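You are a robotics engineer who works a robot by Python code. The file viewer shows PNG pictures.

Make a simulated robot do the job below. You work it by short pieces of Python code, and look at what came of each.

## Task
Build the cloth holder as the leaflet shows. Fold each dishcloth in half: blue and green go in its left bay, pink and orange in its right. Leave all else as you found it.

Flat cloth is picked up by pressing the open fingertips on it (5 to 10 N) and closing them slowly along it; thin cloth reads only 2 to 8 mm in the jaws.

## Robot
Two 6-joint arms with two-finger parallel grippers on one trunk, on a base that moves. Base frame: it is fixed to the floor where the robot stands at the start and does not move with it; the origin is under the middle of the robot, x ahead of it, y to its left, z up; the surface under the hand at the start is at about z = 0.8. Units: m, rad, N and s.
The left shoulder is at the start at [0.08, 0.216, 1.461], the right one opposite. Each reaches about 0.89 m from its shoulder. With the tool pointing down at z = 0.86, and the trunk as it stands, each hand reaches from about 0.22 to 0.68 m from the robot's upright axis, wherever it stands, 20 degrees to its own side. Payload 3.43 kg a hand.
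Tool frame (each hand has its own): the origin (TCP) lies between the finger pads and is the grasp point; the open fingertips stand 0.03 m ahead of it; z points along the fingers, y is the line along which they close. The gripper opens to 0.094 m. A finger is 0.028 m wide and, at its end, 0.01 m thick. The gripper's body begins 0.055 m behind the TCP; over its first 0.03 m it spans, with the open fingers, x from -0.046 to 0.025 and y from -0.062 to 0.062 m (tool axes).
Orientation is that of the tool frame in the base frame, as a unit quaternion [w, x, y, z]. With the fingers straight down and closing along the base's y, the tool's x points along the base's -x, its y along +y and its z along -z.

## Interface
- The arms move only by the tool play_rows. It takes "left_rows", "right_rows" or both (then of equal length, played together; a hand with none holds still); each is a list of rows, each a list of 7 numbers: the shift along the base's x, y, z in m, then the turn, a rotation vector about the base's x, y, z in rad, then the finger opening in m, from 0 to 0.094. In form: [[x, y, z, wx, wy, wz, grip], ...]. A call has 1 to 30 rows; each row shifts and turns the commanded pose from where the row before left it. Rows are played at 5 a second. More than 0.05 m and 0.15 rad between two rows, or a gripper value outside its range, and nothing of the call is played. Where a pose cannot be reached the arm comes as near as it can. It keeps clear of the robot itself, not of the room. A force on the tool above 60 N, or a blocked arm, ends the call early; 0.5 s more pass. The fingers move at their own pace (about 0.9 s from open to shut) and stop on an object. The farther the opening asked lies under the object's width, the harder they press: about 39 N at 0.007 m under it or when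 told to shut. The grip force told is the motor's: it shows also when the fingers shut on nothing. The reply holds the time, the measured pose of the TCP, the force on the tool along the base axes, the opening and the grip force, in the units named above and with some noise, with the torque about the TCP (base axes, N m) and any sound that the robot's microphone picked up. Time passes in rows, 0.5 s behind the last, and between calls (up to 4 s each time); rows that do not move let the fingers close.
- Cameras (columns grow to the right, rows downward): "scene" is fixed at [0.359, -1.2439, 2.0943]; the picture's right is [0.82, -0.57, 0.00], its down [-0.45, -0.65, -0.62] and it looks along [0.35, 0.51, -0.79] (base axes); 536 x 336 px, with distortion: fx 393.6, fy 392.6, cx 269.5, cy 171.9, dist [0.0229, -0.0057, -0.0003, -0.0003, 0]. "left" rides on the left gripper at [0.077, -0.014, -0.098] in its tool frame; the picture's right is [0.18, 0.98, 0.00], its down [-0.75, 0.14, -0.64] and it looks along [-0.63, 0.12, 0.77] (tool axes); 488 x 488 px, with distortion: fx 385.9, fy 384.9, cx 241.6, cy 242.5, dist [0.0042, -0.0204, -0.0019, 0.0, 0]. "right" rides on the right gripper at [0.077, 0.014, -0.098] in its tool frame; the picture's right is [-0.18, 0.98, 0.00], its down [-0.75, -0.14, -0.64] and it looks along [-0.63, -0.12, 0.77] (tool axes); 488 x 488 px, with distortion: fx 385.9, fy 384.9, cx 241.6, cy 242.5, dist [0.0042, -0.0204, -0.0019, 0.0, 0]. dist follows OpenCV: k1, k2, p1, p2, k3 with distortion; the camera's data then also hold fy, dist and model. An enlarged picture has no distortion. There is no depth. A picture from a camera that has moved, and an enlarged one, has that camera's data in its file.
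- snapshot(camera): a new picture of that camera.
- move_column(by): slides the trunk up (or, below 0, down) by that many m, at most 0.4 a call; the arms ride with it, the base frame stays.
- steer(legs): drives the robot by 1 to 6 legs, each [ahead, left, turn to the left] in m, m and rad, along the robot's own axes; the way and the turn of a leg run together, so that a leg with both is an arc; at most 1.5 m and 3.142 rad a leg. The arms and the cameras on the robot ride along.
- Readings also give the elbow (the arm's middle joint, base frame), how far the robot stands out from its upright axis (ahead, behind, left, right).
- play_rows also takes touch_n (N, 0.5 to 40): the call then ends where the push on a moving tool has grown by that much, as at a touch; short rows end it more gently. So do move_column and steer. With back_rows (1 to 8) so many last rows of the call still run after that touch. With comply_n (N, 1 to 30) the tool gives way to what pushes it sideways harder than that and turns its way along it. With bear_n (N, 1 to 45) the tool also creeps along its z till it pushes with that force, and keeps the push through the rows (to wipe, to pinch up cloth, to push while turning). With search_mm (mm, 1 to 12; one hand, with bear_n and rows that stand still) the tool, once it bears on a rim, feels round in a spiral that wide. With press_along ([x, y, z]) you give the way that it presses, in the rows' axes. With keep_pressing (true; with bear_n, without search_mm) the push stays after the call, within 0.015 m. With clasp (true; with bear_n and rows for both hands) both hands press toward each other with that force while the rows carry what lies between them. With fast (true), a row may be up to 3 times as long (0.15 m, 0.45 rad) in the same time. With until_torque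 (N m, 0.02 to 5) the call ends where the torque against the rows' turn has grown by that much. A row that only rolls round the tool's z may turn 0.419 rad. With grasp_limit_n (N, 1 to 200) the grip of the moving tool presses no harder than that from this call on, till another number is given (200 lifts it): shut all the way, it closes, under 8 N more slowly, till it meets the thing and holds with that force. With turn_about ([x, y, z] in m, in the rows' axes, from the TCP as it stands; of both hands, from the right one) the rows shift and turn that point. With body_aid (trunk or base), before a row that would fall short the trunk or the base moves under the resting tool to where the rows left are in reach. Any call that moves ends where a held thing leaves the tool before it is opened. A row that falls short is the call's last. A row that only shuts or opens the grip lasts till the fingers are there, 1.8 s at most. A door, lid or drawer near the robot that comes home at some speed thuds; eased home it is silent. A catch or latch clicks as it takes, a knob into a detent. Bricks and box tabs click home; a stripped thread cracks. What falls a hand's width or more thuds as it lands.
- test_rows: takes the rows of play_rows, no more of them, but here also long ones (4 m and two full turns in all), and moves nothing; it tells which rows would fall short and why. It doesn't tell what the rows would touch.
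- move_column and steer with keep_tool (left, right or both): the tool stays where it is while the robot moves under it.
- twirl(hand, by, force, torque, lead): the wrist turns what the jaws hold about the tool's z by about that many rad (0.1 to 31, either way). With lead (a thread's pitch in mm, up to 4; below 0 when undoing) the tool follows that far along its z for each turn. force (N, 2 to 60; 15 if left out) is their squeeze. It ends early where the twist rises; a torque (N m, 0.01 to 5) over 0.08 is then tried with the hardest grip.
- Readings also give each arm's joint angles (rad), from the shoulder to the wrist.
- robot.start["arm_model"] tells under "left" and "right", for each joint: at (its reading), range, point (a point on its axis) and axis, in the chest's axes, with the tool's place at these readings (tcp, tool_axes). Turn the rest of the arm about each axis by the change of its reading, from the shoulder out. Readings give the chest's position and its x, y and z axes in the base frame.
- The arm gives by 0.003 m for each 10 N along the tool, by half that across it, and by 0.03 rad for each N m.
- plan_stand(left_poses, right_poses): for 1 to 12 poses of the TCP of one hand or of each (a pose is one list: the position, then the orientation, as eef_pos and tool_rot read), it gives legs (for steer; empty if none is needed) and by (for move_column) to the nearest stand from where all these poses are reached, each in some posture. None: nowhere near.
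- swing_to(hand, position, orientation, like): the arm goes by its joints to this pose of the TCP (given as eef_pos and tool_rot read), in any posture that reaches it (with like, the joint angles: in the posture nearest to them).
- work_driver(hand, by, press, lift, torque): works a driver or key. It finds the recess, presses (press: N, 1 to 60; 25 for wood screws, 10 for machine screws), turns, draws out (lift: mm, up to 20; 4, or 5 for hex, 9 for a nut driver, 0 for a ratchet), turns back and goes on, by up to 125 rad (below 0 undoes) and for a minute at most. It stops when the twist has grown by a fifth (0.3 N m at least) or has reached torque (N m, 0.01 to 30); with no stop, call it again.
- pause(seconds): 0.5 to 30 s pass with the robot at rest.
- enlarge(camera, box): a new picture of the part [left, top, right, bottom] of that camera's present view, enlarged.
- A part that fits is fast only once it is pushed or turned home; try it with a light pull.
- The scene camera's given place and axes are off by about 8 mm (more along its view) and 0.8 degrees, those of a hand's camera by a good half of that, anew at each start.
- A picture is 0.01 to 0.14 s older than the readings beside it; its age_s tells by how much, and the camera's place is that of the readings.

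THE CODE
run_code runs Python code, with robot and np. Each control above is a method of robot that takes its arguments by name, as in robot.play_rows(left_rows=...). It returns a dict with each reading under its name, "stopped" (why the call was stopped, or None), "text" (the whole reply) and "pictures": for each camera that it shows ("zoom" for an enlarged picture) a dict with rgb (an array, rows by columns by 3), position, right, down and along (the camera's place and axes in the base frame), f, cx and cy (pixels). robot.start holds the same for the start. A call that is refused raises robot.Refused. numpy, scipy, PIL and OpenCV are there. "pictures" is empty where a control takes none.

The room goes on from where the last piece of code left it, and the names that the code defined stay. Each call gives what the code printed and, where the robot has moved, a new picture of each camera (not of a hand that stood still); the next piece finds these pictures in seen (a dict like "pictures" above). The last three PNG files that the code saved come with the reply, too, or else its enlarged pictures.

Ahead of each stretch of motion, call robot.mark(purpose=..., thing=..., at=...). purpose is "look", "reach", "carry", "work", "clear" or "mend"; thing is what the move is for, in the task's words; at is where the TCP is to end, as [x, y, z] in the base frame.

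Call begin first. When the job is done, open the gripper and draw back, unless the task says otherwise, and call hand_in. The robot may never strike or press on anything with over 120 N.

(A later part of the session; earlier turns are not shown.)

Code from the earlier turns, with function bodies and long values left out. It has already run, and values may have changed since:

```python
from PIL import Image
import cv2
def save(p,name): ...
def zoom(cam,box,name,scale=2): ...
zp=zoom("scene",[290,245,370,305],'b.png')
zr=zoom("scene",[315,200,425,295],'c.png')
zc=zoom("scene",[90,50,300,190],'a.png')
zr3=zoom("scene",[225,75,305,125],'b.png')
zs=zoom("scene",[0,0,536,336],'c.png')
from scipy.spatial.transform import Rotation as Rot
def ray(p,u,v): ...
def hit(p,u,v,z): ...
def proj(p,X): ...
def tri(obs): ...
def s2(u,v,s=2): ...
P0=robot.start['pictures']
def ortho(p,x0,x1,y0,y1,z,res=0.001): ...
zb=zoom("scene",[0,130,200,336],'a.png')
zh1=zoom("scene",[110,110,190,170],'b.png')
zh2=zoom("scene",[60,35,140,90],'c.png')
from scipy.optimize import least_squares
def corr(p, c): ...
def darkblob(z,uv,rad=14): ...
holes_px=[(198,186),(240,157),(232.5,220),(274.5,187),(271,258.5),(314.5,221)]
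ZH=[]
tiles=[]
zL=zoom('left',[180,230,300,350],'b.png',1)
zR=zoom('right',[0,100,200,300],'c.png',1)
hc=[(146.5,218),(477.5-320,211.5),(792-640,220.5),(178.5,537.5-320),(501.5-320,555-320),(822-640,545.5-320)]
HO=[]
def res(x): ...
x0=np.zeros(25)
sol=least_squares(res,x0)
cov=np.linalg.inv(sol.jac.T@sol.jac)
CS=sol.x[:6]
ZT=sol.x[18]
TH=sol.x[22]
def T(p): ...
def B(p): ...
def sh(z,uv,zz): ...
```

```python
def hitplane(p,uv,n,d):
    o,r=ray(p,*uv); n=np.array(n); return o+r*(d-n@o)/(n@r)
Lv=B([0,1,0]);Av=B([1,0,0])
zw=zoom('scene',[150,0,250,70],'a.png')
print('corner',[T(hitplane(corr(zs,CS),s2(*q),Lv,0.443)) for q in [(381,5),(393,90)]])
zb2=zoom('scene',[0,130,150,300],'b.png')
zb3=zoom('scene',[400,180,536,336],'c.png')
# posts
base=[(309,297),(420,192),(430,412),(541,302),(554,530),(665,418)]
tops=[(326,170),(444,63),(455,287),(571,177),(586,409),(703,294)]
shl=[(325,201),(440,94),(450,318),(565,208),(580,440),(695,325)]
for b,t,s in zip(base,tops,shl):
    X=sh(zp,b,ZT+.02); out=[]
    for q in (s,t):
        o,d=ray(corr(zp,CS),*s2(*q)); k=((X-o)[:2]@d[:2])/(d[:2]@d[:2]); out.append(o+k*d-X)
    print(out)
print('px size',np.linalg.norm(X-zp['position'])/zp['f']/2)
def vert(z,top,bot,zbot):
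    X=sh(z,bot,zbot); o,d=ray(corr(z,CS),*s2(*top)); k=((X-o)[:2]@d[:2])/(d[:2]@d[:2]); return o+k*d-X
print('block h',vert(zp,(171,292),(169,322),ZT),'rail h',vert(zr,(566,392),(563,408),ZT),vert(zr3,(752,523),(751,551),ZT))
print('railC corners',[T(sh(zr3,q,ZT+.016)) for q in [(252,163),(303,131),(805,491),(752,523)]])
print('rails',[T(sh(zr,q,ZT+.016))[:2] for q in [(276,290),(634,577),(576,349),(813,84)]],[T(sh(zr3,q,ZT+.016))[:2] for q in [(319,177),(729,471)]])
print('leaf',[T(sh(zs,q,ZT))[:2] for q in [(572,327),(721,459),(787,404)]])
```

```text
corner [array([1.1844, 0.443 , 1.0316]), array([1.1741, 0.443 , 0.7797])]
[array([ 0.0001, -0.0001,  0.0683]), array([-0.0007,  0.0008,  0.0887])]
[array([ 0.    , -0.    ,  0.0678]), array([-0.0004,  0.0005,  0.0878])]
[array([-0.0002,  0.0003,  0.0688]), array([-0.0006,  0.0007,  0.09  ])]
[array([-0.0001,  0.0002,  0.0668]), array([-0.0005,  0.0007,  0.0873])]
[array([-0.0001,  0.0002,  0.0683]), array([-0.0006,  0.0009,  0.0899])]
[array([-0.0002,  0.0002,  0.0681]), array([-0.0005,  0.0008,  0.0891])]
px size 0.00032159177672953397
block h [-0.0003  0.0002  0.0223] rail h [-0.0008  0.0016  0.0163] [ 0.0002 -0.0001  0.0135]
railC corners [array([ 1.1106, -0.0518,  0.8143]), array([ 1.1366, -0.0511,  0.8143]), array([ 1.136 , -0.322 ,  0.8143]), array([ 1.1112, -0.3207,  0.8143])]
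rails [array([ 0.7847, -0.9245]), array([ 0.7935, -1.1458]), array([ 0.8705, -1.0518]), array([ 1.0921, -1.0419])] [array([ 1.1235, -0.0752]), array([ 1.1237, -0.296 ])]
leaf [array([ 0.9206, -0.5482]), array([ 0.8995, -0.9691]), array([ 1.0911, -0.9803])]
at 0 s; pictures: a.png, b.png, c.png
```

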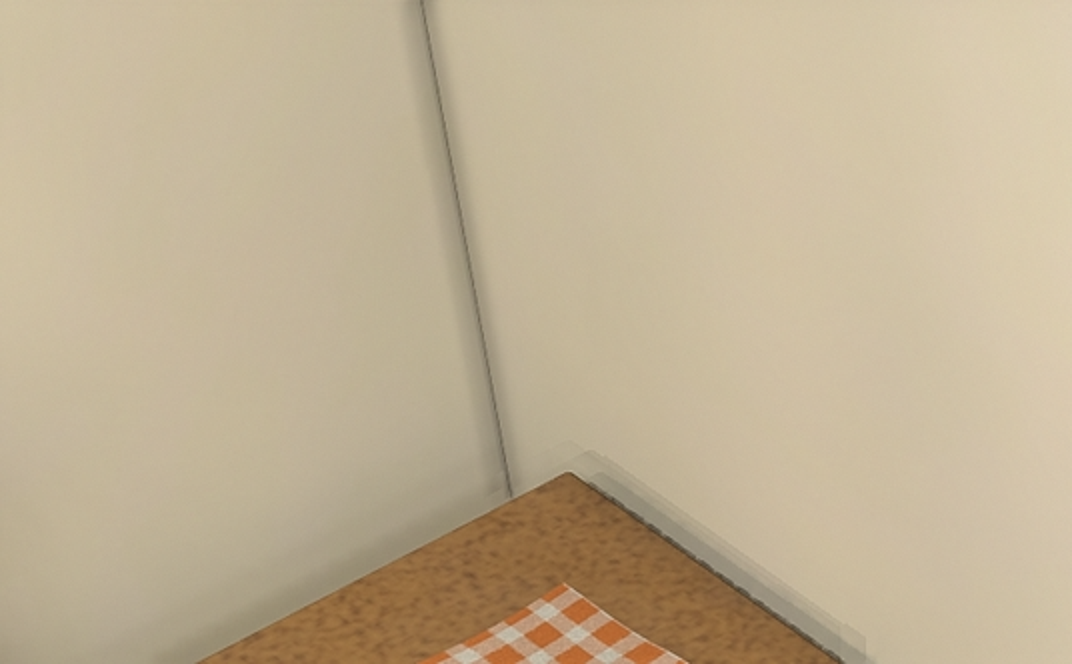

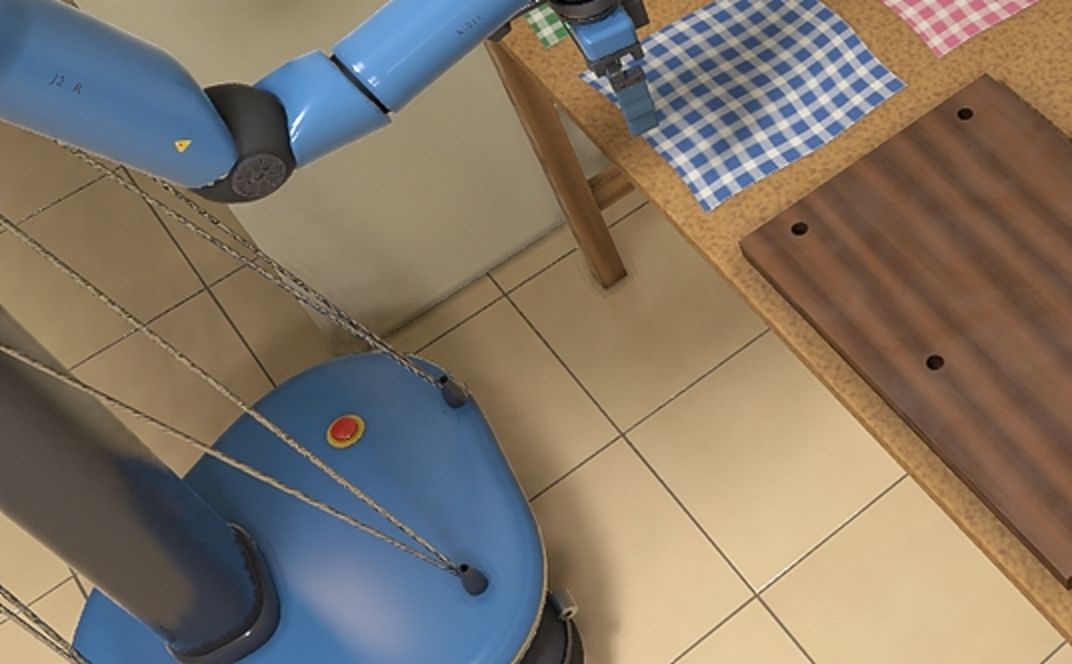

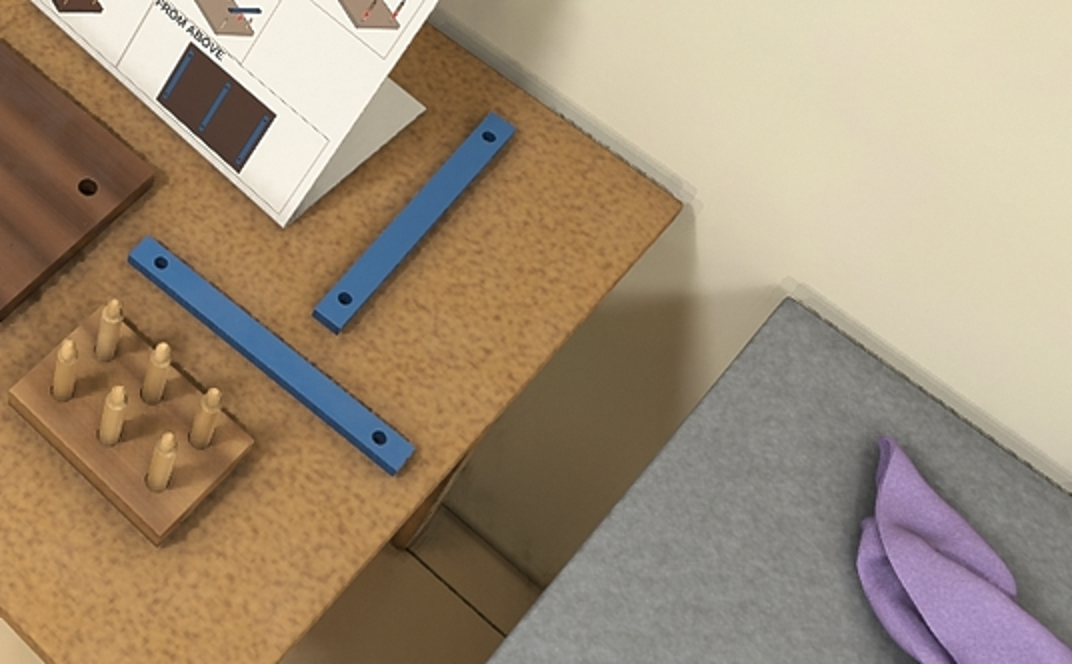

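```python
print('back wall',[T(sh(zb3,q,0))[:2] for q in [(447,506),(540,586)]],'leg',T(sh(zb3,(400,548),0)),'table corner',T(sh(zb3,(683,204),ZT)),'other table',[T(sh(zb3,q,0.8))[:2] for q in [(790,297),(490,660)]])
pz=corr(zb2,CS)
def plane(a,b,mir=False):
    o,d1=ray(pz,*s2(*a));_,d2=ray(pz,*s2(*b)); n=np.cross(d1,d2); n/=np.linalg.norm(n); k=n@o
    if mir: n=n*np.array([1,-1,1])
    return n,k
for nm,Rl,Ll in (('low',((455,568),(0,345)),((440,385),(55,142))),('high',((455,568),(0,220)),((440,385),(160,182)))):
    n1,k1=plane(*Rl);n2,k2=plane(*Ll,True)
    print(nm,[np.linalg.solve(np.array([n1,n2,[0,0,1]]),[k1,k2,zz]) for zz in (0.25,0.5,0.7,0.8,1.0)])
print('col',[sh(zb2,q,0.22) for q in [(235,525),(275,620),(215,660)]])
def quat(yaw,R0=None):
    R=Rot.from_euler('z',TH+yaw)*Rot.from_quat([0,1,0,0])
    q=R.as_quat(); return [q[3],q[0],q[1],q[2]]
def pose(a,l,z,yaw=0): return list(B([a,l,z]))+quat(yaw)
for nm,kw in dict(C=dict(left_poses=[pose(1.124,-0.186,0.832,-np.pi/2)]),Cr=dict(right_poses=[pose(1.124,-0.186,0.832,np.pi/2)]),
    posts=dict(right_poses=[pose(0.79,-0.40,0.885,0.3),pose(0.79,-0.40,0.93,0.3),pose(0.688,-1.05,0.885,-.78),pose(0.688,-1.05,0.99,-.78),pose(0.568,-0.834,0.885),pose(0.568,-0.618,0.885)]),
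    orange=dict(left_poses=[pose(0.96,0.25,0.83,np.pi/2)],right_poses=[pose(0.96,0.05,0.83,np.pi/2)])).items():
    print(nm,robot.plan_stand(**kw))
```

```text
back wall [array([ 1.1847, -1.1735]), array([ 1.1847, -1.31  ])] leg [ 1.0983 -1.165   0.    ] table corner [ 1.1682 -1.1957  0.7983] other table [array([ 1.152 , -1.3051]), array([ 0.7211, -1.3035])]
low [array([ 0.188, -0.204,  0.25 ]), array([ 0.1239, -0.2002,  0.5   ]), array([ 0.0725, -0.1972,  0.7   ]), array([ 0.0468, -0.1957,  0.8   ]), array([-0.0045, -0.1927,  1.    ])]
high [array([ 0.1807, -0.2303,  0.25  ]), array([ 0.1379, -0.2013,  0.5   ]), array([ 0.1035, -0.1781,  0.7   ]), array([ 0.0864, -0.1666,  0.8   ]), array([ 0.0521, -0.1434,  1.    ])]
col [array([-0.0887,  0.1255,  0.22  ]), array([-0.0825, -0.035 ,  0.22  ]), array([-0.1594, -0.0446,  0.22  ])]
C {'stopped': None, 'text': 'legs: [[0.375, -0.3, 0.0], [0.0, 0.0, -0.524]]\nby: -0.3', 'legs': [[0.375, -0.3, 0.0], [0.0, 0.0, -0.524]], 'by': -0.3, 'pictures': {}}
Cr {'stopped': None, 'text': 'legs: [[0.3, 0.0, 0.0], [0.0, 0.0, 1.047]]\nby: -0.3', 'legs': [[0.3, 0.0, 0.0], [0.0, 0.0, 1.047]], 'by': -0.3, 'pictures': {}}
posts {'stopped': None, 'text': 'legs: [[0.3, -0.375, 0.0], [0.0, 0.0, 0.262]]\nby: -0.1', 'legs': [[0.3, -0.375, 0.0], [0.0, 0.0, 0.262]], 'by': -0.1, 'pictures': {}}
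orange {'stopped': None, 'text': 'legs: [[0.3, 0.075, 0.0], [0.0, 0.0, 0.262]]\nby: -0.3', 'legs': [[0.3, 0.075, 0.0], [0.0, 0.0, 0.262]], 'by': -0.3, 'pictures': {}}
at 0 s; pictures: scene
```

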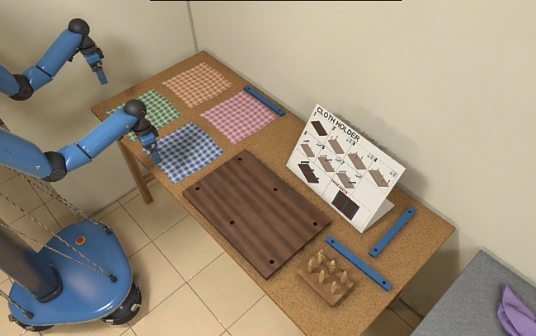

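```python
import time
S=robot.start
def upd(r,show=True):
    global S
    S={**S,**r}
    if show:
        if r.get('stopped'): print('STOPPED',r['stopped'])
        extra=[l for l in r['text'].split('\n') if not any(l.startswith(k) for k in ('time_s','left_','right_','trunk','robot x','stands','chest'))]
        if extra: print(' | '.join(extra))
    return r
def q2R(q): return Rot.from_quat([q[1],q[2],q[3],q[0]])
DOWN=Rot.from_quat([0,1,0,0]); RT=Rot.from_euler('z',TH)
def ori(yaw=0,pitch=0,roll=0):
    # table frame; pitch>0 leans the fingers ahead, roll>0 leans them to the left
    return RT*Rot.from_euler('y',-np.radians(pitch))*Rot.from_euler('x',np.radians(roll))*Rot.from_euler('z',np.radians(yaw))*DOWN
def cur(h): return T(np.array(S[h+'_eef_pos'])), q2R(S[h+'_tool_rot'])
def st(h=None):
    for k in ([h] if h else ['left','right']):
        p,R=cur(k); e=(RT.inv()*R*DOWN.inv()).as_euler('zxy',degrees=True)
        print(k,'pos',p,'yaw,roll,pitch',np.round([e[0],e[1],-e[2]],1),'w',S[k+'_width'],'gf',S[k+'_finger_force'],'F',np.round(T(np.array(S[k+'_wrist_force'])),1),'M',np.round(T(np.array(S[k+'_ft_torque'])),2))
def stb():
    b=S['robot x, y, heading']; print('base',T(np.array(b[:2])),'head',round(np.degrees(b[2]-TH),2),'chest z',S['chest position'][2],'t',S['time_s'])
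def leg_to(a,l,head=0,frm=None):
    b=frm if frm is not None else S['robot x, y, heading']
    D=B([a,l])-np.array(b[:2]); c,s=np.cos(b[2]),np.sin(b[2]); D=np.array([c*D[0]+s*D[1],-s*D[0]+c*D[1]])
    th=TH+np.radians(head)-b[2]
    V=np.eye(2) if abs(th)<1e-4 else np.array([[np.sin(th),-(1-np.cos(th))],[1-np.cos(th),np.sin(th)]])/th
    v=np.linalg.solve(V,D); return [float(v[0]),float(v[1]),float(th)]
def mark(purpose,thing,at): robot.mark(purpose=purpose,thing=thing,at=[float(v) for v in B(np.array(at))])
lg=leg_to(0.33,-0.55); print(lg)
mark('reach','posts of the cloth holder',[0.863,-0.684,0.953])
upd(robot.steer(legs=[lg])); st(); stb()
```

```text
[0.37236514116846614, -0.5217521460948801, 0.15849642147124884]
left pos [ 0.8523 -0.1981  1.0203] yaw,roll,pitch [ 0.2  0.1 -0.1] w 0.0939 gf 0.1 F [-0.8 -0.2  0. ] M [-0.02  0.   -0.03]
right pos [ 0.8645 -0.6809  0.9521] yaw,roll,pitch [ 0.2  0.1 -0.1] w 0.094 gf 0.1 F [-0.1 -1.2 -0.4] M [ 0.05 -0.02 -0.01]
base [ 0.3314 -0.5456] head 0.37 chest z 1.4603 t 3.9
at 4 s; pictures: scene, right, left
```

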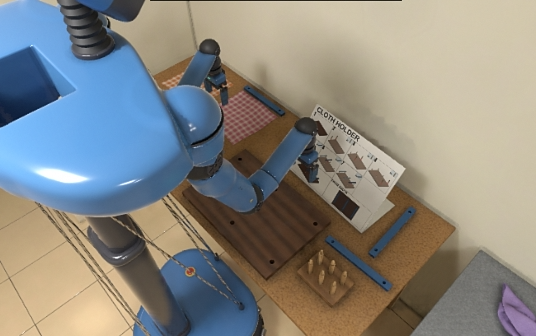

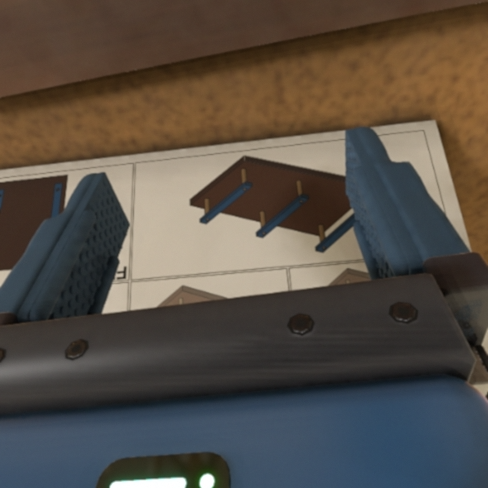

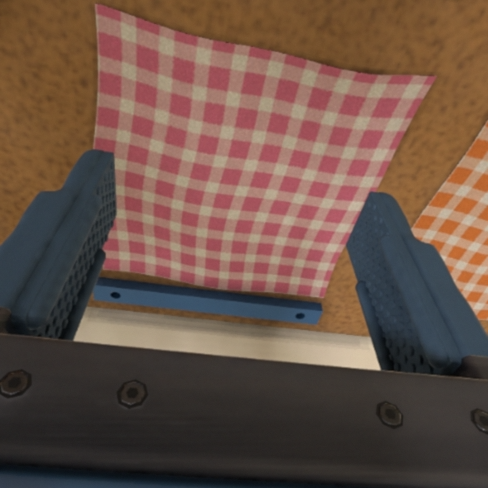

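```python
from scipy.interpolate import PchipInterpolator, CubicSpline
PICS=[]
def keep(tag):
    for k in ('left','right'):
        if k in seen: PICS.append((tag,k,seen[k]))
keep('stand1')
GR={'left':0.094,'right':0.094}
def traj(h,wps,step=0.035,rstep=0.12,n=None,ease=True,start=None):
    """wps: list of (pos,R or None,grip or None) in the table frame -> functions of s in 0..1 and needed rows"""
    p0,R0=cur(h) if start is None else start
    Ps=[p0];Rs=[R0];Gs=[GR[h]]
    for p,R,g in wps:
        Ps.append(np.array(p,float));Rs.append(Rs[-1] if R is None else R);Gs.append(Gs[-1] if g is None else g)
    Ps=np.array(Ps)
    d=[max(np.linalg.norm(Ps[i+1]-Ps[i])/step,(Rs[i+1]*Rs[i].inv()).magnitude()/rstep,1e-3) for i in range(len(wps))]
    s=np.r_[0,np.cumsum(d)]; L=s[-1]; s/=L
    fp=PchipInterpolator(s,Ps) if len(s)>2 else (lambda t:Ps[0]+t*(Ps[1]-Ps[0]))
    def f(t):
        i=min(np.searchsorted(s,t,side='right')-1,len(d)-1); u=(t-s[i])/(s[i+1]-s[i])
        return fp(t),Rot.from_rotvec(u*(Rs[i+1]*Rs[i].inv()).as_rotvec())*Rs[i],Gs[i]+u*(Gs[i+1]-Gs[i])
    return f,L
def easef(n):
    v=np.ones(n)
    if n>=4: v[0]=v[-1]=0.45
    if n>=7: v[0]=v[-1]=0.3; v[1]=v[-2]=0.7
    return np.r_[0,np.cumsum(v)]/v.sum()
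def rows_from(f,n):
    ts=easef(n); rows=[]; a=f(0)
    for t in ts[1:]:
        b=f(min(t,1.0)); rows.append([*B(b[0]-a[0]),*(b[1]*a[1].inv()).as_rotvec(),float(np.clip(b[2],0,0.094))]); a=b
    return [[float(v) for v in r] for r in rows]
def okrows(rows): 
    r=np.array(rows); return np.linalg.norm(r[:,:3],axis=1).max()<0.0495 and np.linalg.norm(r[:,3:6],axis=1).max()<0.149
def plan(step=0.035,rstep=0.12,n=None,**hw):
    fs={h:traj(h,w,step,rstep) for h,w in hw.items()}
    L=max(v[1] for v in fs.values())
    n=n or int(np.ceil(L+(2 if L>=5 else 1 if L>2.9 else 0)))
    while True:
        out={h+'_rows':rows_from(v[0],n) for h,v in fs.items()}
        if all(okrows(r) for r in out.values()): return out
        n+=1
def play(rows,show=True,**kw):
    n=len(next(iter(rows.values())))
    for i in range(0,n,30):
        r=upd(robot.play_rows(**{k:v[i:i+30] for k,v in rows.items()},**kw),show)
        for k,v in rows.items(): GR[k[:-5]]=v[i:i+30][-1][6]
        if r.get('stopped'): break
    return r
def test(rows): print(robot.test_rows(**{k:v[:30] for k,v in rows.items()})['text'])
PEG=[(0.6374,-0.9488),(0.6884,-0.9486),(0.6372,-0.9997),(0.6885,-0.9991),(0.6369,-1.05),(0.6878,-1.0499)]
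HOLE={'Ln':(0.5685,-0.4016),'Lf':(0.7901,-0.4014),'Mn':(0.5684,-0.6179),'Mf':(0.79,-0.618),'Rn':(0.5684,-0.8345),'Rf':(0.7901,-0.8344)}
tg=[*PEG[0],0.962]
rows=plan(right=[(tg,ori(-45),0.045)]); test(rows)
mark('reach','first post',tg); play(rows); st('right'); stb()
```

```text
every row is in reach
right joints allow a turn about the tool's z of: [2.793, -2.967]
right pos [ 0.6369 -0.9482  0.9613] yaw,roll,pitch [-45.    0.1  -0.1] w 0.049 gf 0.1 F [0.  0.1 0.4] M [-0.02 -0.01 -0.01]
base [ 0.3312 -0.5453] head 0.37 chest z 1.4595 t 7.1
at 7 s; pictures: scene, right
```

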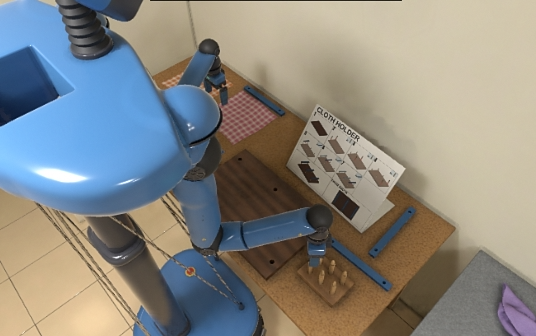

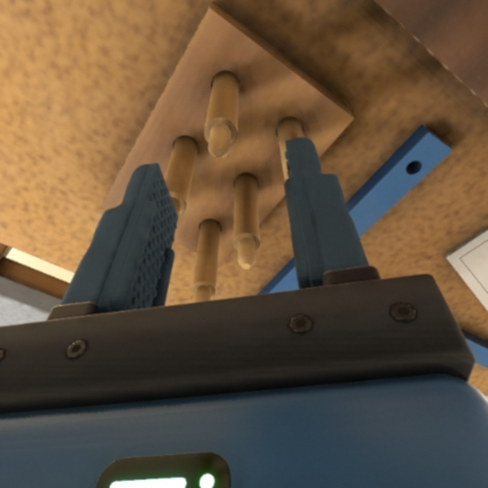

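```python
keep('pre1')
S1=dict(S)
zr1=zoom('right',[130,0,370,240],'a.png')
zs1=zoom('scene',[280,230,368,285],'b.png')
zr2=zoom('right',[340,80,488,228],'c.png')
CR=sol.x[12:18]; CL=sol.x[6:12]
p,R=cur('right'); w=S['right_width']
tp=lambda v:B(p)+R.apply(v)
print((proj(corr(zr1,CR),np.array([tp([sx*.014,sy*w/2,.03]) for sx in (1,-1) for sy in (-1,1)]))+.5)*2-.5)
print((proj(corr(zr1,CR),np.array([B([*q,0.909]) for q in PEG]))+.5)*2-.5)
print((proj(corr(zs1,CS),np.array([tp([sx*.014,sy*(w/2+.01),.03]) for sx in (1,-1) for sy in (-1,1)]))+.5)*2-.5)
```

```text
[[134.0764 640.9806]
 [670.8567 546.7766]
 [220.0362 884.3584]
 [698.579  810.1488]]
[[ 431.1721  627.1837]
 [ 791.5969  848.5865]
 [ 200.7496  937.3183]
 [ 538.7457 1102.7931]
 [  27.8767 1168.8037]
 [ 337.3661 1298.8546]]
[[337.0649 445.9929]
 [330.8503 207.1704]
 [444.6273 449.1048]
 [434.8291 210.0275]]
at 7 s; pictures: a.png, b.png, c.png
```

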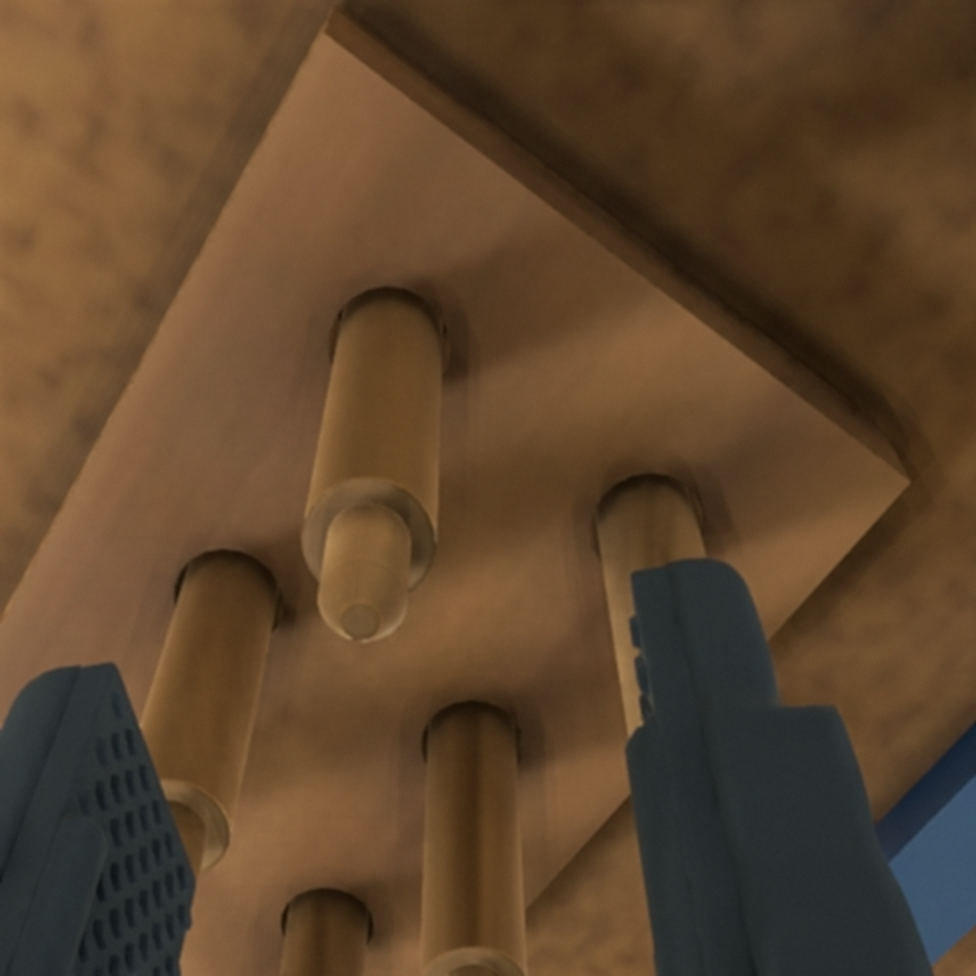

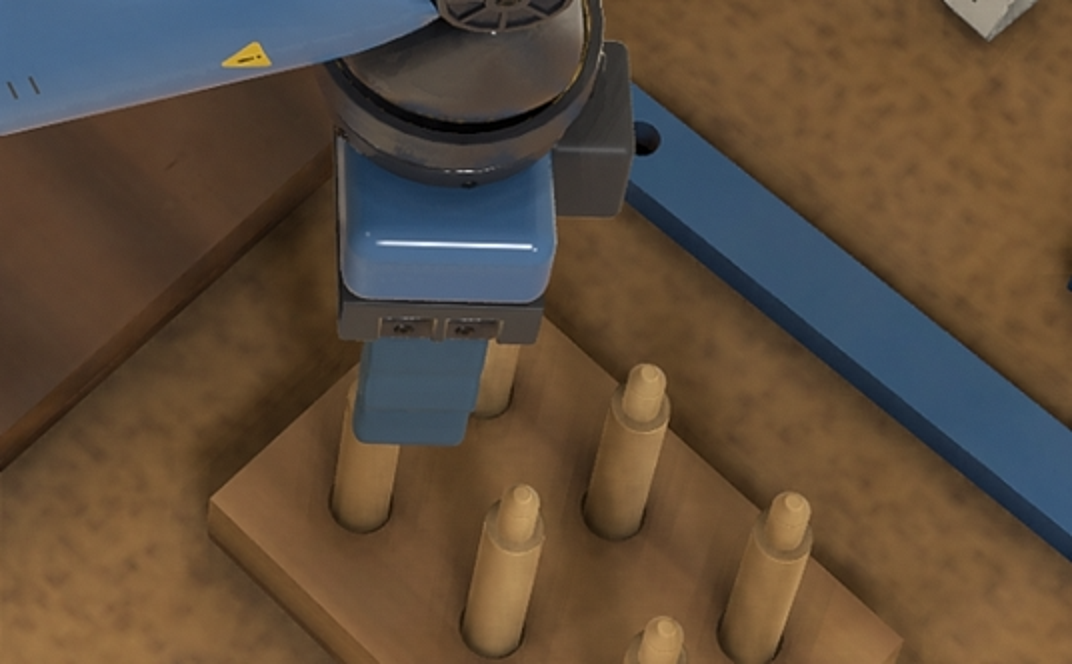

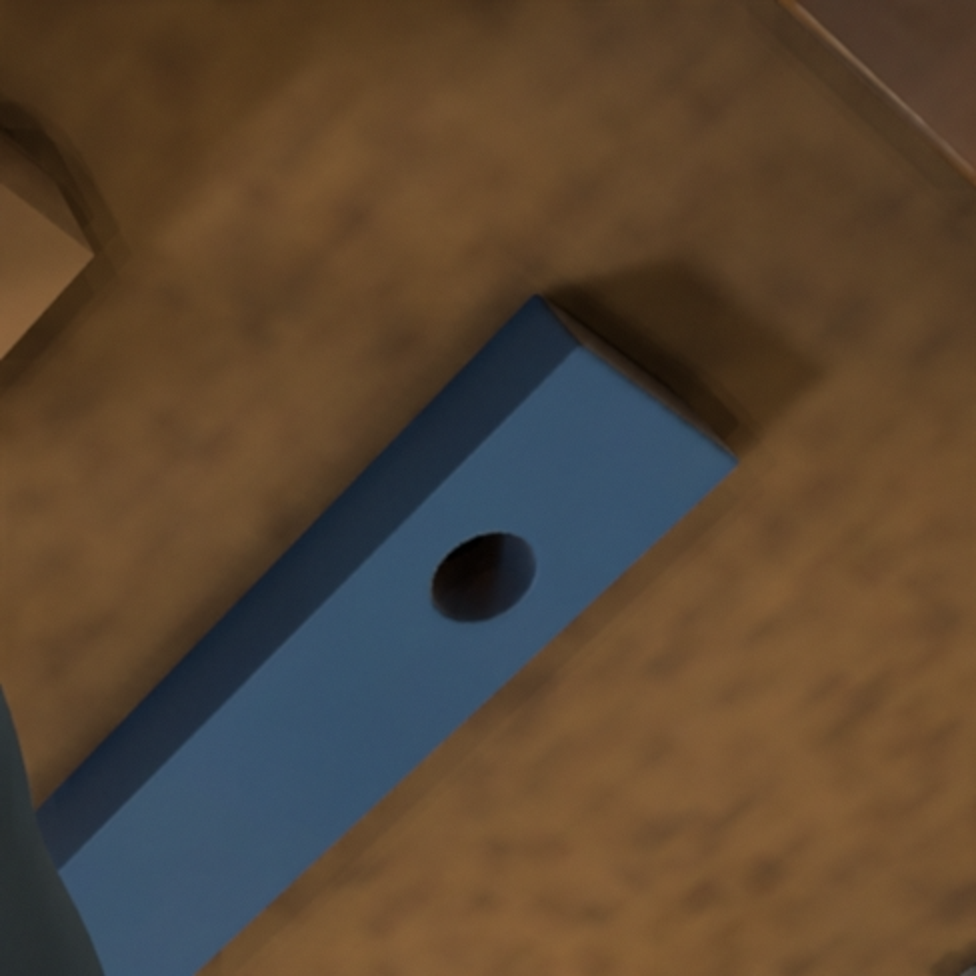

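```python
r=robot.snapshot(camera='right'); print(r['text']); print(r.keys())
zr3b=zoom('right',[60,100,400,440],'a.png')
zl2=zoom('left',[80,220,240,380],'b.png')
zl3=zoom('left',[250,190,410,350],'c.png')
```

```text
taken
dict_keys(['stopped', 'text', 'taken', 'pictures'])
at 7 s; pictures: a.png, b.png, c.png
```

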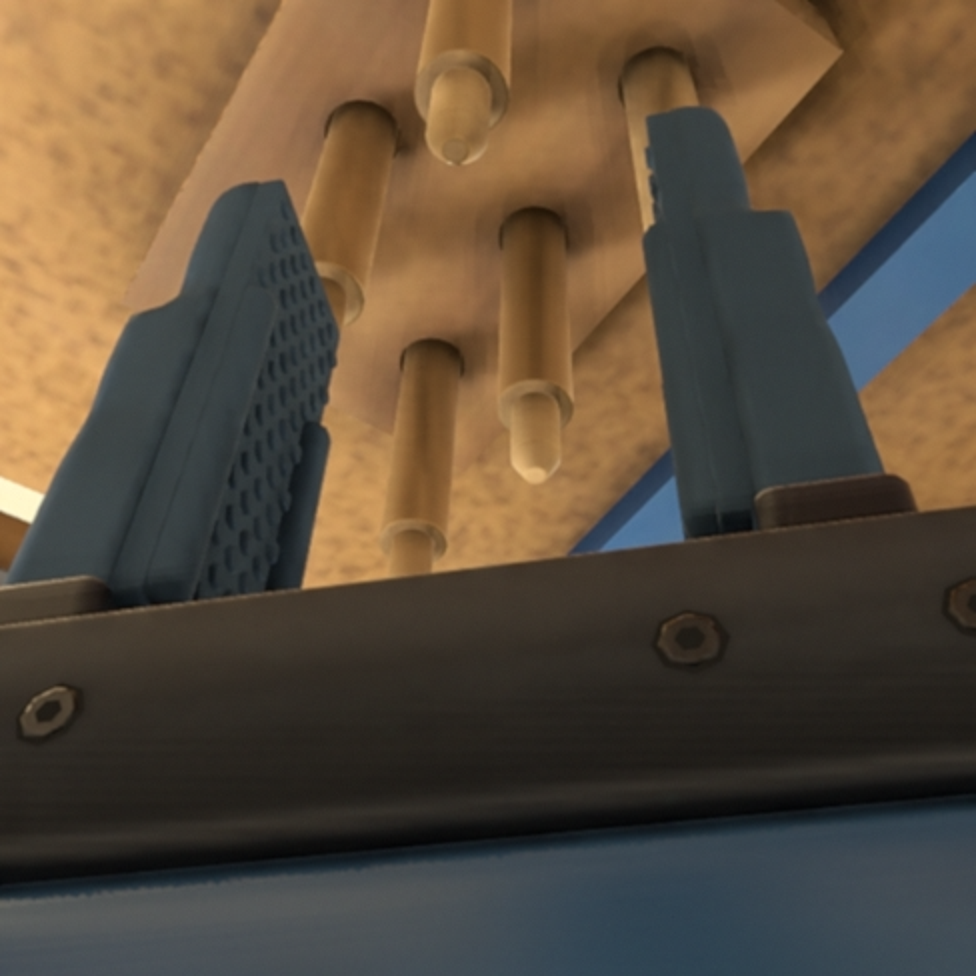

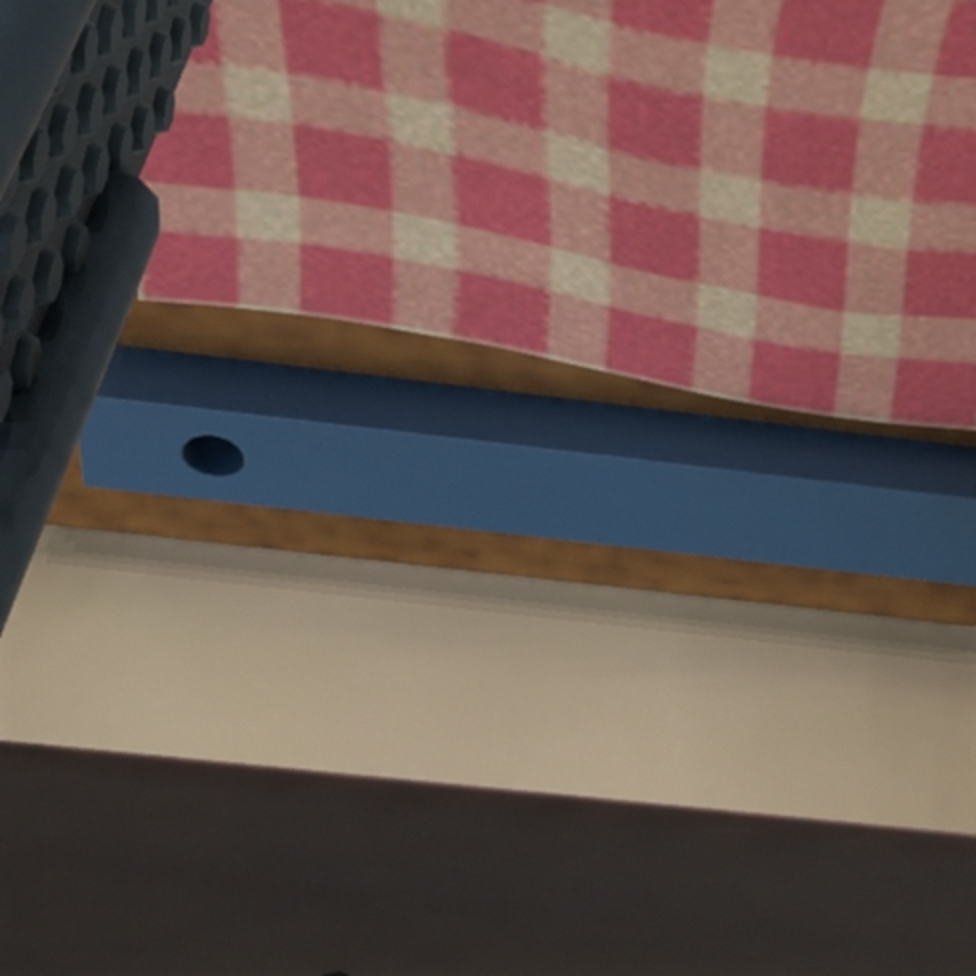

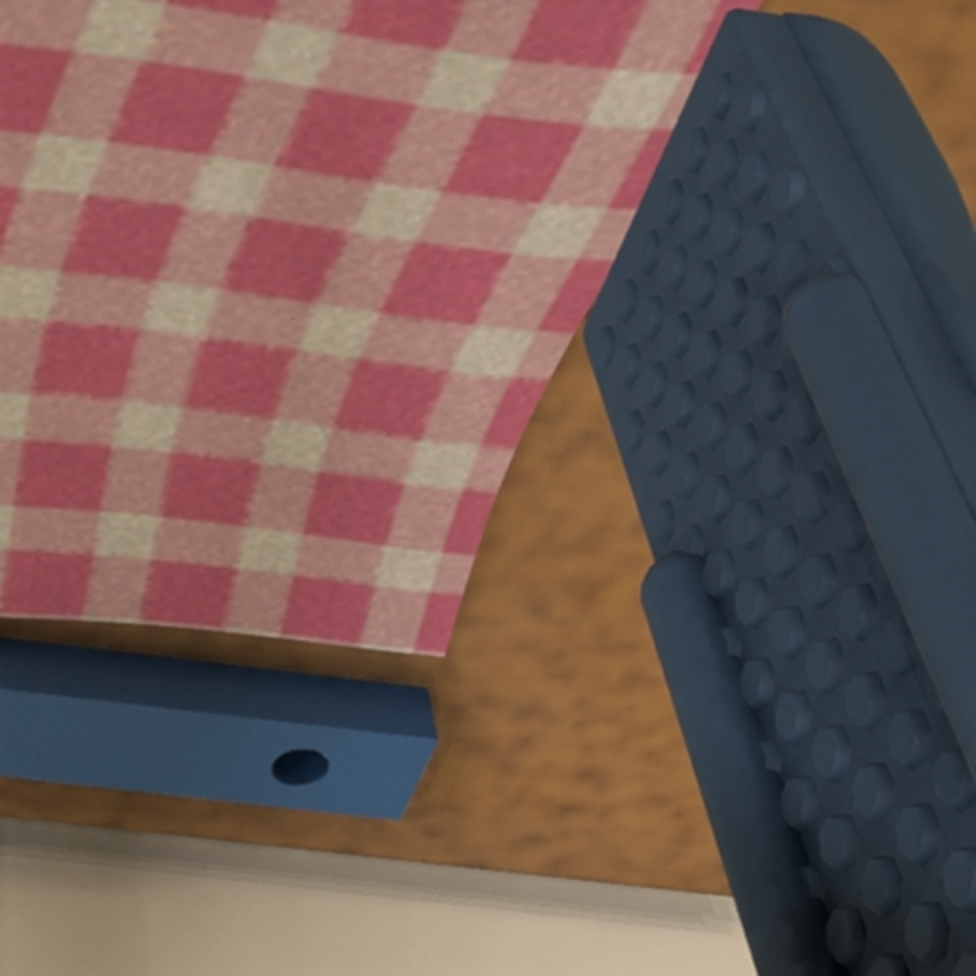

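```python
LM={}; FO=[]
def ob(name,cam,pic,uv,s=2,sig=0.0005,zc_=None):
    LM.setdefault(name,dict(z=zc_,obs=[]))['obs'].append((cam,pic,s2(*uv,s),sig))
    if zc_: LM[name]['z']=zc_
def fo(cam,pic,uv,Sx,h,sx,y,s=2,sig=0.0005,dz=0,outer=False):
    FO.append((cam,pic,s2(*uv,s),np.array(Sx[h+'_eef_pos']),q2R(Sx[h+'_tool_rot']),sx,y,sig,outer))
S0=robot.start
ob('blueNR','scene',zc,(434,636),sig=.001,zc_='cloth');ob('blueNR','right',zR,(302,96),1,sig=.001)
ob('greenFL','scene',zc,(333,183),sig=.002,zc_='cloth');ob('greenFL','left',zL,(250,149),1,sig=.001)
ob('orangeNL','scene',zc,(377,157),sig=.002,zc_='cloth');ob('orangeNL','left',zL,(271,276),1,sig=.001)
ob('boardNL','scene',zb2,(741,243),sig=.001,zc_='board');ob('boardNL','right',zR,(63,196),1)
ob('boardNL_b','right',zR,(97,154),1,zc_='table')
for k,(z,u,v) in zip(HOLE,HO): ob(k,'scene',z,(u,v),1,sig=.0003,zc_='board')
for i,t in enumerate(tops): ob('top%d'%i,'scene',zp,t,sig=.0004,zc_='top')
ob('top0','right',zr1,(359,620),sig=.0003); ob('top3','right',zr3b,(536,474),sig=.0003)
ob('blkNL','scene',zp,(171,292),zc_='block');ob('blkNL','right',zr1,(324,33))
ob('blkFL','scene',zp,(416,68),zc_='block',sig=.001);ob('blkFL','right',zr1,(910,482))
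ob('base0','right',zr1,(388,343),zc_='block');ob('base0','scene',zp,(309,297))
ob('A1','scene',zr,(276,290),zc_='rail');ob('A1','right',zr2,(483,577),sig=.0003)
ob('A2','scene',zr,(634,577),zc_='rail');ob('B1','scene',zr,(576,349),zc_='rail');ob('B2','scene',zr,(813,84),zc_='rail')
ob('Ac','right',zr2,(580,346),zc_='rail');ob('Ac_b','right',zr2,(537,295),zc_='table')
ob('C1','scene',zr3,(319,177),zc_='rail');ob('C1','left',zl3,(300,767));ob('C2','scene',zr3,(729,471),zc_='rail');ob('C2','left',zl2,(213,456))
VERT=[('boardNL','boardNL_b'),('Ac','Ac_b'),('top0','base0')]
fo('scene',zh1,(622.5,594.5),S0,'right',0,-0.047,sig=.001,outer=True);fo('scene',zh2,(591,588),S0,'left',0,-0.047,sig=.001,outer=True)
fo('scene',zs1,(410,445),S1,'right',0,-0.0225,sig=.0007,outer=True)
fo('right',zr1,(113,664),S1,'right',1,-0.0225);fo('right',zr1,(632,573),S1,'right',1,0.0225);fo('right',zr1,(195,882),S1,'right',-1,-0.0225)
fo('right',zR,(256,177),S0,'right',1,-0.047,1);fo('right',zR,(316,305),S0,'right',-1,-0.047,1);fo('right',P0['right'],(346,131),S0,'right',1,0.047,1)
fo('left',zl3,(728,11),S1,'left',1,0.047);fo('left',zl3,(584,330),S1,'left',-1,0.047);fo('left',P0['left'],(114,153),S0,'left',1,-0.047,1)
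ZN=['table','board','block','top','rail']; ZPRI={}
def solve(verbose=True):
    global CS,CL,CR,LP,ZZ
    names=list(LM)
    def unpack(x):
        C=dict(scene=x[0:6],left=x[6:12],right=x[12:18]); Z=dict(zip(ZN,x[18:23])); Z['cloth']=Z['table']+.002
        return C,Z,x[23:27],{n:np.array([*x[27+2*i:29+2*i],Z[LM[n]['z']]]) for i,n in enumerate(names)}
    def res(x,lab=None):
        C,Z,fg,P=unpack(x); r=[]
        def add(l,v):
            v=np.atleast_1d(v); r.extend(v)
            if lab is not None: lab.append((l,np.round(np.linalg.norm(v),1)))
        add('ps',np.r_[C['scene'][:3]/np.array([.006,.006,.012]),C['scene'][3:]/.011])
        for k in ('left','right'): add('p'+k,np.r_[C[k][:3]/.003,C[k][3:]/.006])
        add('fg',(fg-np.array([.0135,.03,.009,0]))/np.array([.001,.0007,.001,.0005]))
        for k,(v,sg) in ZPRI.items(): add('z'+k,(Z[k]-v)/sg)
        for n in names:
            for cam,pic,uv,sig in LM[n]['obs']:
                o,d=ray(corr(pic,C[cam]),*uv); add(n+cam[0],np.cross(P[n]-o,d)/sig)
        for cam,pic,uv,p,R,sx,y,sig,outer in FO:
            X=p+R.apply([sx*fg[0],y+np.sign(y)*(fg[2] if outer else fg[3]),fg[1]-(.001 if outer else 0)])
            o,d=ray(corr(pic,C[cam]),*uv); add('f'+cam[0],np.cross(X-o,d)/sig)
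        for a,b in VERT: add('v'+a,(P[a]-P[b])[:2]/.0006)
        D=lambda a,b:np.linalg.norm(P[a]-P[b])
        d=[D('Ln','Lf'),D('Mn','Mf'),D('Rn','Rf'),D('A1','A2'),D('B1','B2'),D('C1','C2')]
        add('len',(np.array(d)-np.mean(d))/.0002)
        add('rect',np.r_[D('Ln','Rf')-D('Rn','Lf'),(P['Ln']+P['Rn']-2*P['Mn'])[:2],(P['Lf']+P['Rf']-2*P['Mf'])[:2]]/.0003)
        return np.array(r)
    x0=np.r_[CS,CL,CR,.798,.821,.82,.909,.813,.0135,.03,.009,0]
    Z0=dict(zip(ZN,x0[18:23]));Z0['cloth']=.8
    for n in names:
        cam,pic,uv,_=LM[n]['obs'][0]; x0=np.r_[x0,hit(corr(pic,dict(scene=CS,left=CL,right=CR)[cam]),*uv,Z0[LM[n]['z']])[:2]]
    s=least_squares(res,x0,x_scale=0.001); C,Z,fg,P=unpack(s.x); CS,CL,CR=C['scene'],C['left'],C['right']; ZZ=Z; LP={n:T(P[n]) for n in P}
    lab=[];res(s.x,lab)
    if verbose:
        print('cost',s.cost,[(l,float(v)) for l,v in lab if v>1.3]); print(CS,CL,CR,sep='\n'); print({k:round(float(v),4) for k,v in Z.items()},fg)
        print('sd',np.sqrt(np.diag(np.linalg.inv(s.jac.T@s.jac)))[18:23])
        for n in LP: print(n,LP[n],end='; ')
        print()
solve()
```

```text
cost 44.20472500526412 [('ps', 2.0), ('pleft', 3.4), ('pright', 3.4), ('fg', 3.0), ('orangeNLs', 1.5), ('fs', 1.5), ('fr', 2.0), ('fr', 3.9), ('fr', 1.6), ('fr', 2.2), ('fl', 2.0)]
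[-0.0045 -0.0014  0.0124  0.0002 -0.0159  0.0029]
[ 0.0004 -0.006  -0.0046  0.003  -0.0042  0.0125]
[ 0.0047  0.0021 -0.0081 -0.0043  0.0059  0.0004]
{'table': 0.7977, 'board': 0.8215, 'block': 0.8245, 'top': 0.913, 'rail': 0.8129, 'cloth': 0.7997} [0.0133 0.0304 0.0104 0.0013]
sd [0.0013 0.0014 0.0016 0.0012 0.0014]
blueNR [ 0.5165 -0.3013  0.7997]; greenFL [0.7821 0.2698 0.7997]; orangeNL [0.8364 0.2765 0.7997]; boardNL [ 0.513  -0.3729  0.8215]; boardNL_b [ 0.5129 -0.3726  0.7977]; Ln [ 0.5668 -0.4003  0.8215]; Lf [ 0.787  -0.4008  0.8215]; Mn [ 0.5664 -0.6159  0.8215]; Mf [ 0.7866 -0.6164  0.8215]; Rn [ 0.5659 -0.8314  0.8215]; Rf [ 0.7861 -0.8318  0.8215]; top0 [ 0.6314 -0.9469  0.913 ]; top1 [ 0.6815 -0.947   0.913 ]; top2 [ 0.6316 -0.9965  0.913 ]; top3 [ 0.6811 -0.9966  0.913 ]; top4 [ 0.6312 -1.0462  0.913 ]; top5 [ 0.6812 -1.0464  0.913 ]; blkNL [ 0.6025 -0.917   0.8245]; blkFL [ 0.7123 -0.9174  0.8245]; base0 [ 0.6317 -0.9467  0.8245]; A1 [ 0.7812 -0.9213  0.8129]; A2 [ 0.7895 -1.1413  0.8129]; B1 [ 0.8661 -1.0478  0.8129]; B2 [ 1.0862 -1.0384  0.8129]; Ac [ 0.7681 -0.8973  0.8129]; Ac_b [ 0.7686 -0.8973  0.7977]; C1 [ 1.1198 -0.0757  0.8129]; C2 [ 1.1194 -0.296   0.8129];
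at 7 s; pictures: none, as the robot has not moved
```

```python
FO.pop(5); solve()
for cam,pic,uv,p,R,sx,y,sig,outer in FO:
    if cam=='scene': continue
    o,d=ray(corr(pic,dict(left=CL,right=CR)[cam]),*uv); o=R.inv().apply(o-p); d=R.inv().apply(d)
    print(cam,sx,y,o+d*(0.03-o[2])/d[2])
```

```text
cost 42.6199937273537 [('ps', 1.9), ('pleft', 3.3), ('pright', 3.4), ('fg', 2.9), ('orangeNLs', 1.5), ('fs', 1.5), ('fs', 1.4), ('fr', 2.5), ('fr', 3.9), ('fr', 2.3), ('fl', 1.9)]
[-0.0046 -0.0013  0.0121  0.0002 -0.0158  0.0029]
[ 0.0004 -0.006  -0.0043  0.0027 -0.0045  0.0125]
[ 0.0046  0.0022 -0.008  -0.0041  0.0059  0.0007]
{'table': 0.7977, 'board': 0.8216, 'block': 0.8245, 'top': 0.913, 'rail': 0.8128, 'cloth': 0.7997} [0.0133 0.0304 0.0105 0.0012]
sd [0.0014 0.0014 0.0017 0.0012 0.0015]
blueNR [ 0.5165 -0.3014  0.7997]; greenFL [0.7822 0.2698 0.7997]; orangeNL [0.8365 0.2764 0.7997]; boardNL [ 0.513  -0.373   0.8216]; boardNL_b [ 0.5129 -0.3727  0.7977]; Ln [ 0.5668 -0.4004  0.8216]; Lf [ 0.787  -0.401   0.8216]; Mn [ 0.5663 -0.616   0.8216]; Mf [ 0.7866 -0.6165  0.8216]; Rn [ 0.5659 -0.8315  0.8216]; Rf [ 0.7861 -0.832   0.8216]; top0 [ 0.6314 -0.947   0.913 ]; top1 [ 0.6814 -0.9471  0.913 ]; top2 [ 0.6315 -0.9967  0.913 ]; top3 [ 0.681  -0.9967  0.913 ]; top4 [ 0.6312 -1.0463  0.913 ]; top5 [ 0.6812 -1.0466  0.913 ]; blkNL [ 0.6025 -0.9171  0.8245]; blkFL [ 0.7122 -0.9176  0.8245]; base0 [ 0.6316 -0.9469  0.8245]; A1 [ 0.7812 -0.9214  0.8128]; A2 [ 0.7895 -1.1415  0.8128]; B1 [ 0.8662 -1.048   0.8128]; B2 [ 1.0862 -1.0386  0.8128]; Ac [ 0.7682 -0.8974  0.8128]; Ac_b [ 0.7686 -0.8974  0.7977]; C1 [ 1.12   -0.0758  0.8128]; C2 [ 1.1196 -0.296   0.8128]; 
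right 1 -0.0225 [ 0.0132 -0.0249  0.03  ]
right 1 0.0225 [0.0133 0.0256 0.03  ]
right 1 -0.047 [ 0.0136 -0.0477  0.03  ]
right -1 -0.047 [-0.0133 -0.0476  0.03  ]
right 1 0.047 [0.014 0.047 0.03 ]
left 1 0.047 [0.0141 0.0478 0.03  ]
left -1 0.047 [-0.0127  0.0478  0.03  ]
left 1 -0.047 [ 0.0124 -0.048   0.03  ]
at 7 s; pictures: none, as the robot has not moved
```

```python
FO[:]=[(c,pc,uv,p,R,sx,(np.sign(y)*0.0245 if abs(abs(y)-.0225)<1e-6 else y),sg,o) for c,pc,uv,p,R,sx,y,sg,o in FO]
solve()
```

```text
cost 25.937941840721727 [('ps', 1.9), ('pleft', 3.1), ('pright', 3.1), ('orangeNLs', 1.4), ('fs', 1.7), ('fs', 1.4), ('fl', 2.0)]
[-0.0048 -0.0013  0.0102  0.0002 -0.0154  0.0033]
[ 0.0002 -0.0065 -0.0024  0.0007 -0.0031  0.0123]
[ 0.0047  0.0023 -0.0071 -0.003   0.0051  0.0012]
{'table': 0.7973, 'board': 0.8212, 'block': 0.8232, 'top': 0.912, 'rail': 0.8117, 'cloth': 0.7993} [0.0131 0.0302 0.0099 0.0004]
sd [0.0014 0.0014 0.0017 0.0012 0.0015]
blueNR [ 0.5166 -0.3012  0.7993]; greenFL [0.783  0.2702 0.7993]; orangeNL [0.8373 0.2769 0.7993]; boardNL [ 0.5131 -0.3728  0.8212]; boardNL_b [ 0.5129 -0.3726  0.7973]; Ln [ 0.5669 -0.4003  0.8212]; Lf [ 0.7875 -0.401   0.8212]; Mn [ 0.5663 -0.6161  0.8212]; Mf [ 0.7869 -0.6168  0.8212]; Rn [ 0.5657 -0.832   0.8212]; Rf [ 0.7863 -0.8326  0.8212]; top0 [ 0.6317 -0.9475  0.912 ]; top1 [ 0.6817 -0.9476  0.912 ]; top2 [ 0.6317 -0.9972  0.912 ]; top3 [ 0.6813 -0.9973  0.912 ]; top4 [ 0.6313 -1.047   0.912 ]; top5 [ 0.6814 -1.0473  0.912 ]; blkNL [ 0.6027 -0.9175  0.8232]; blkFL [ 0.7127 -0.918   0.8232]; base0 [ 0.6319 -0.9473  0.8232]; A1 [ 0.7817 -0.9219  0.8117]; A2 [ 0.7899 -1.1424  0.8117]; B1 [ 0.8668 -1.0488  0.8117]; B2 [ 1.0872 -1.0395  0.8117]; Ac [ 0.7685 -0.8979  0.8117]; Ac_b [ 0.7688 -0.8978  0.7973]; C1 [ 1.1216 -0.0749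  0.8117]; C2 [ 1.1211 -0.2955  0.8117];
at 7 s; pictures: none, as the robot has not moved
```

```python
q=LP['top0'][:2]
tg=[*q,0.888]
rows=plan(step=0.025,right=[([*q,0.94],ori(-45),0.042),(tg,None,0.036)])
mark('reach','first post',tg); play(rows); st('right')
zg=zoom('right',[120,30,380,290],'a.png')
```

```text
right joints allow a turn about the tool's z of: [2.793, -2.967]
right pos [ 0.6319 -0.9476  0.8897] yaw,roll,pitch [-45.   0.  -0.] w 0.0401 gf 0.1 F [ 0.1 -0.6  0.5] M [0.01 0.04 0.  ]
at 9 s; pictures: scene, right, a.png
```

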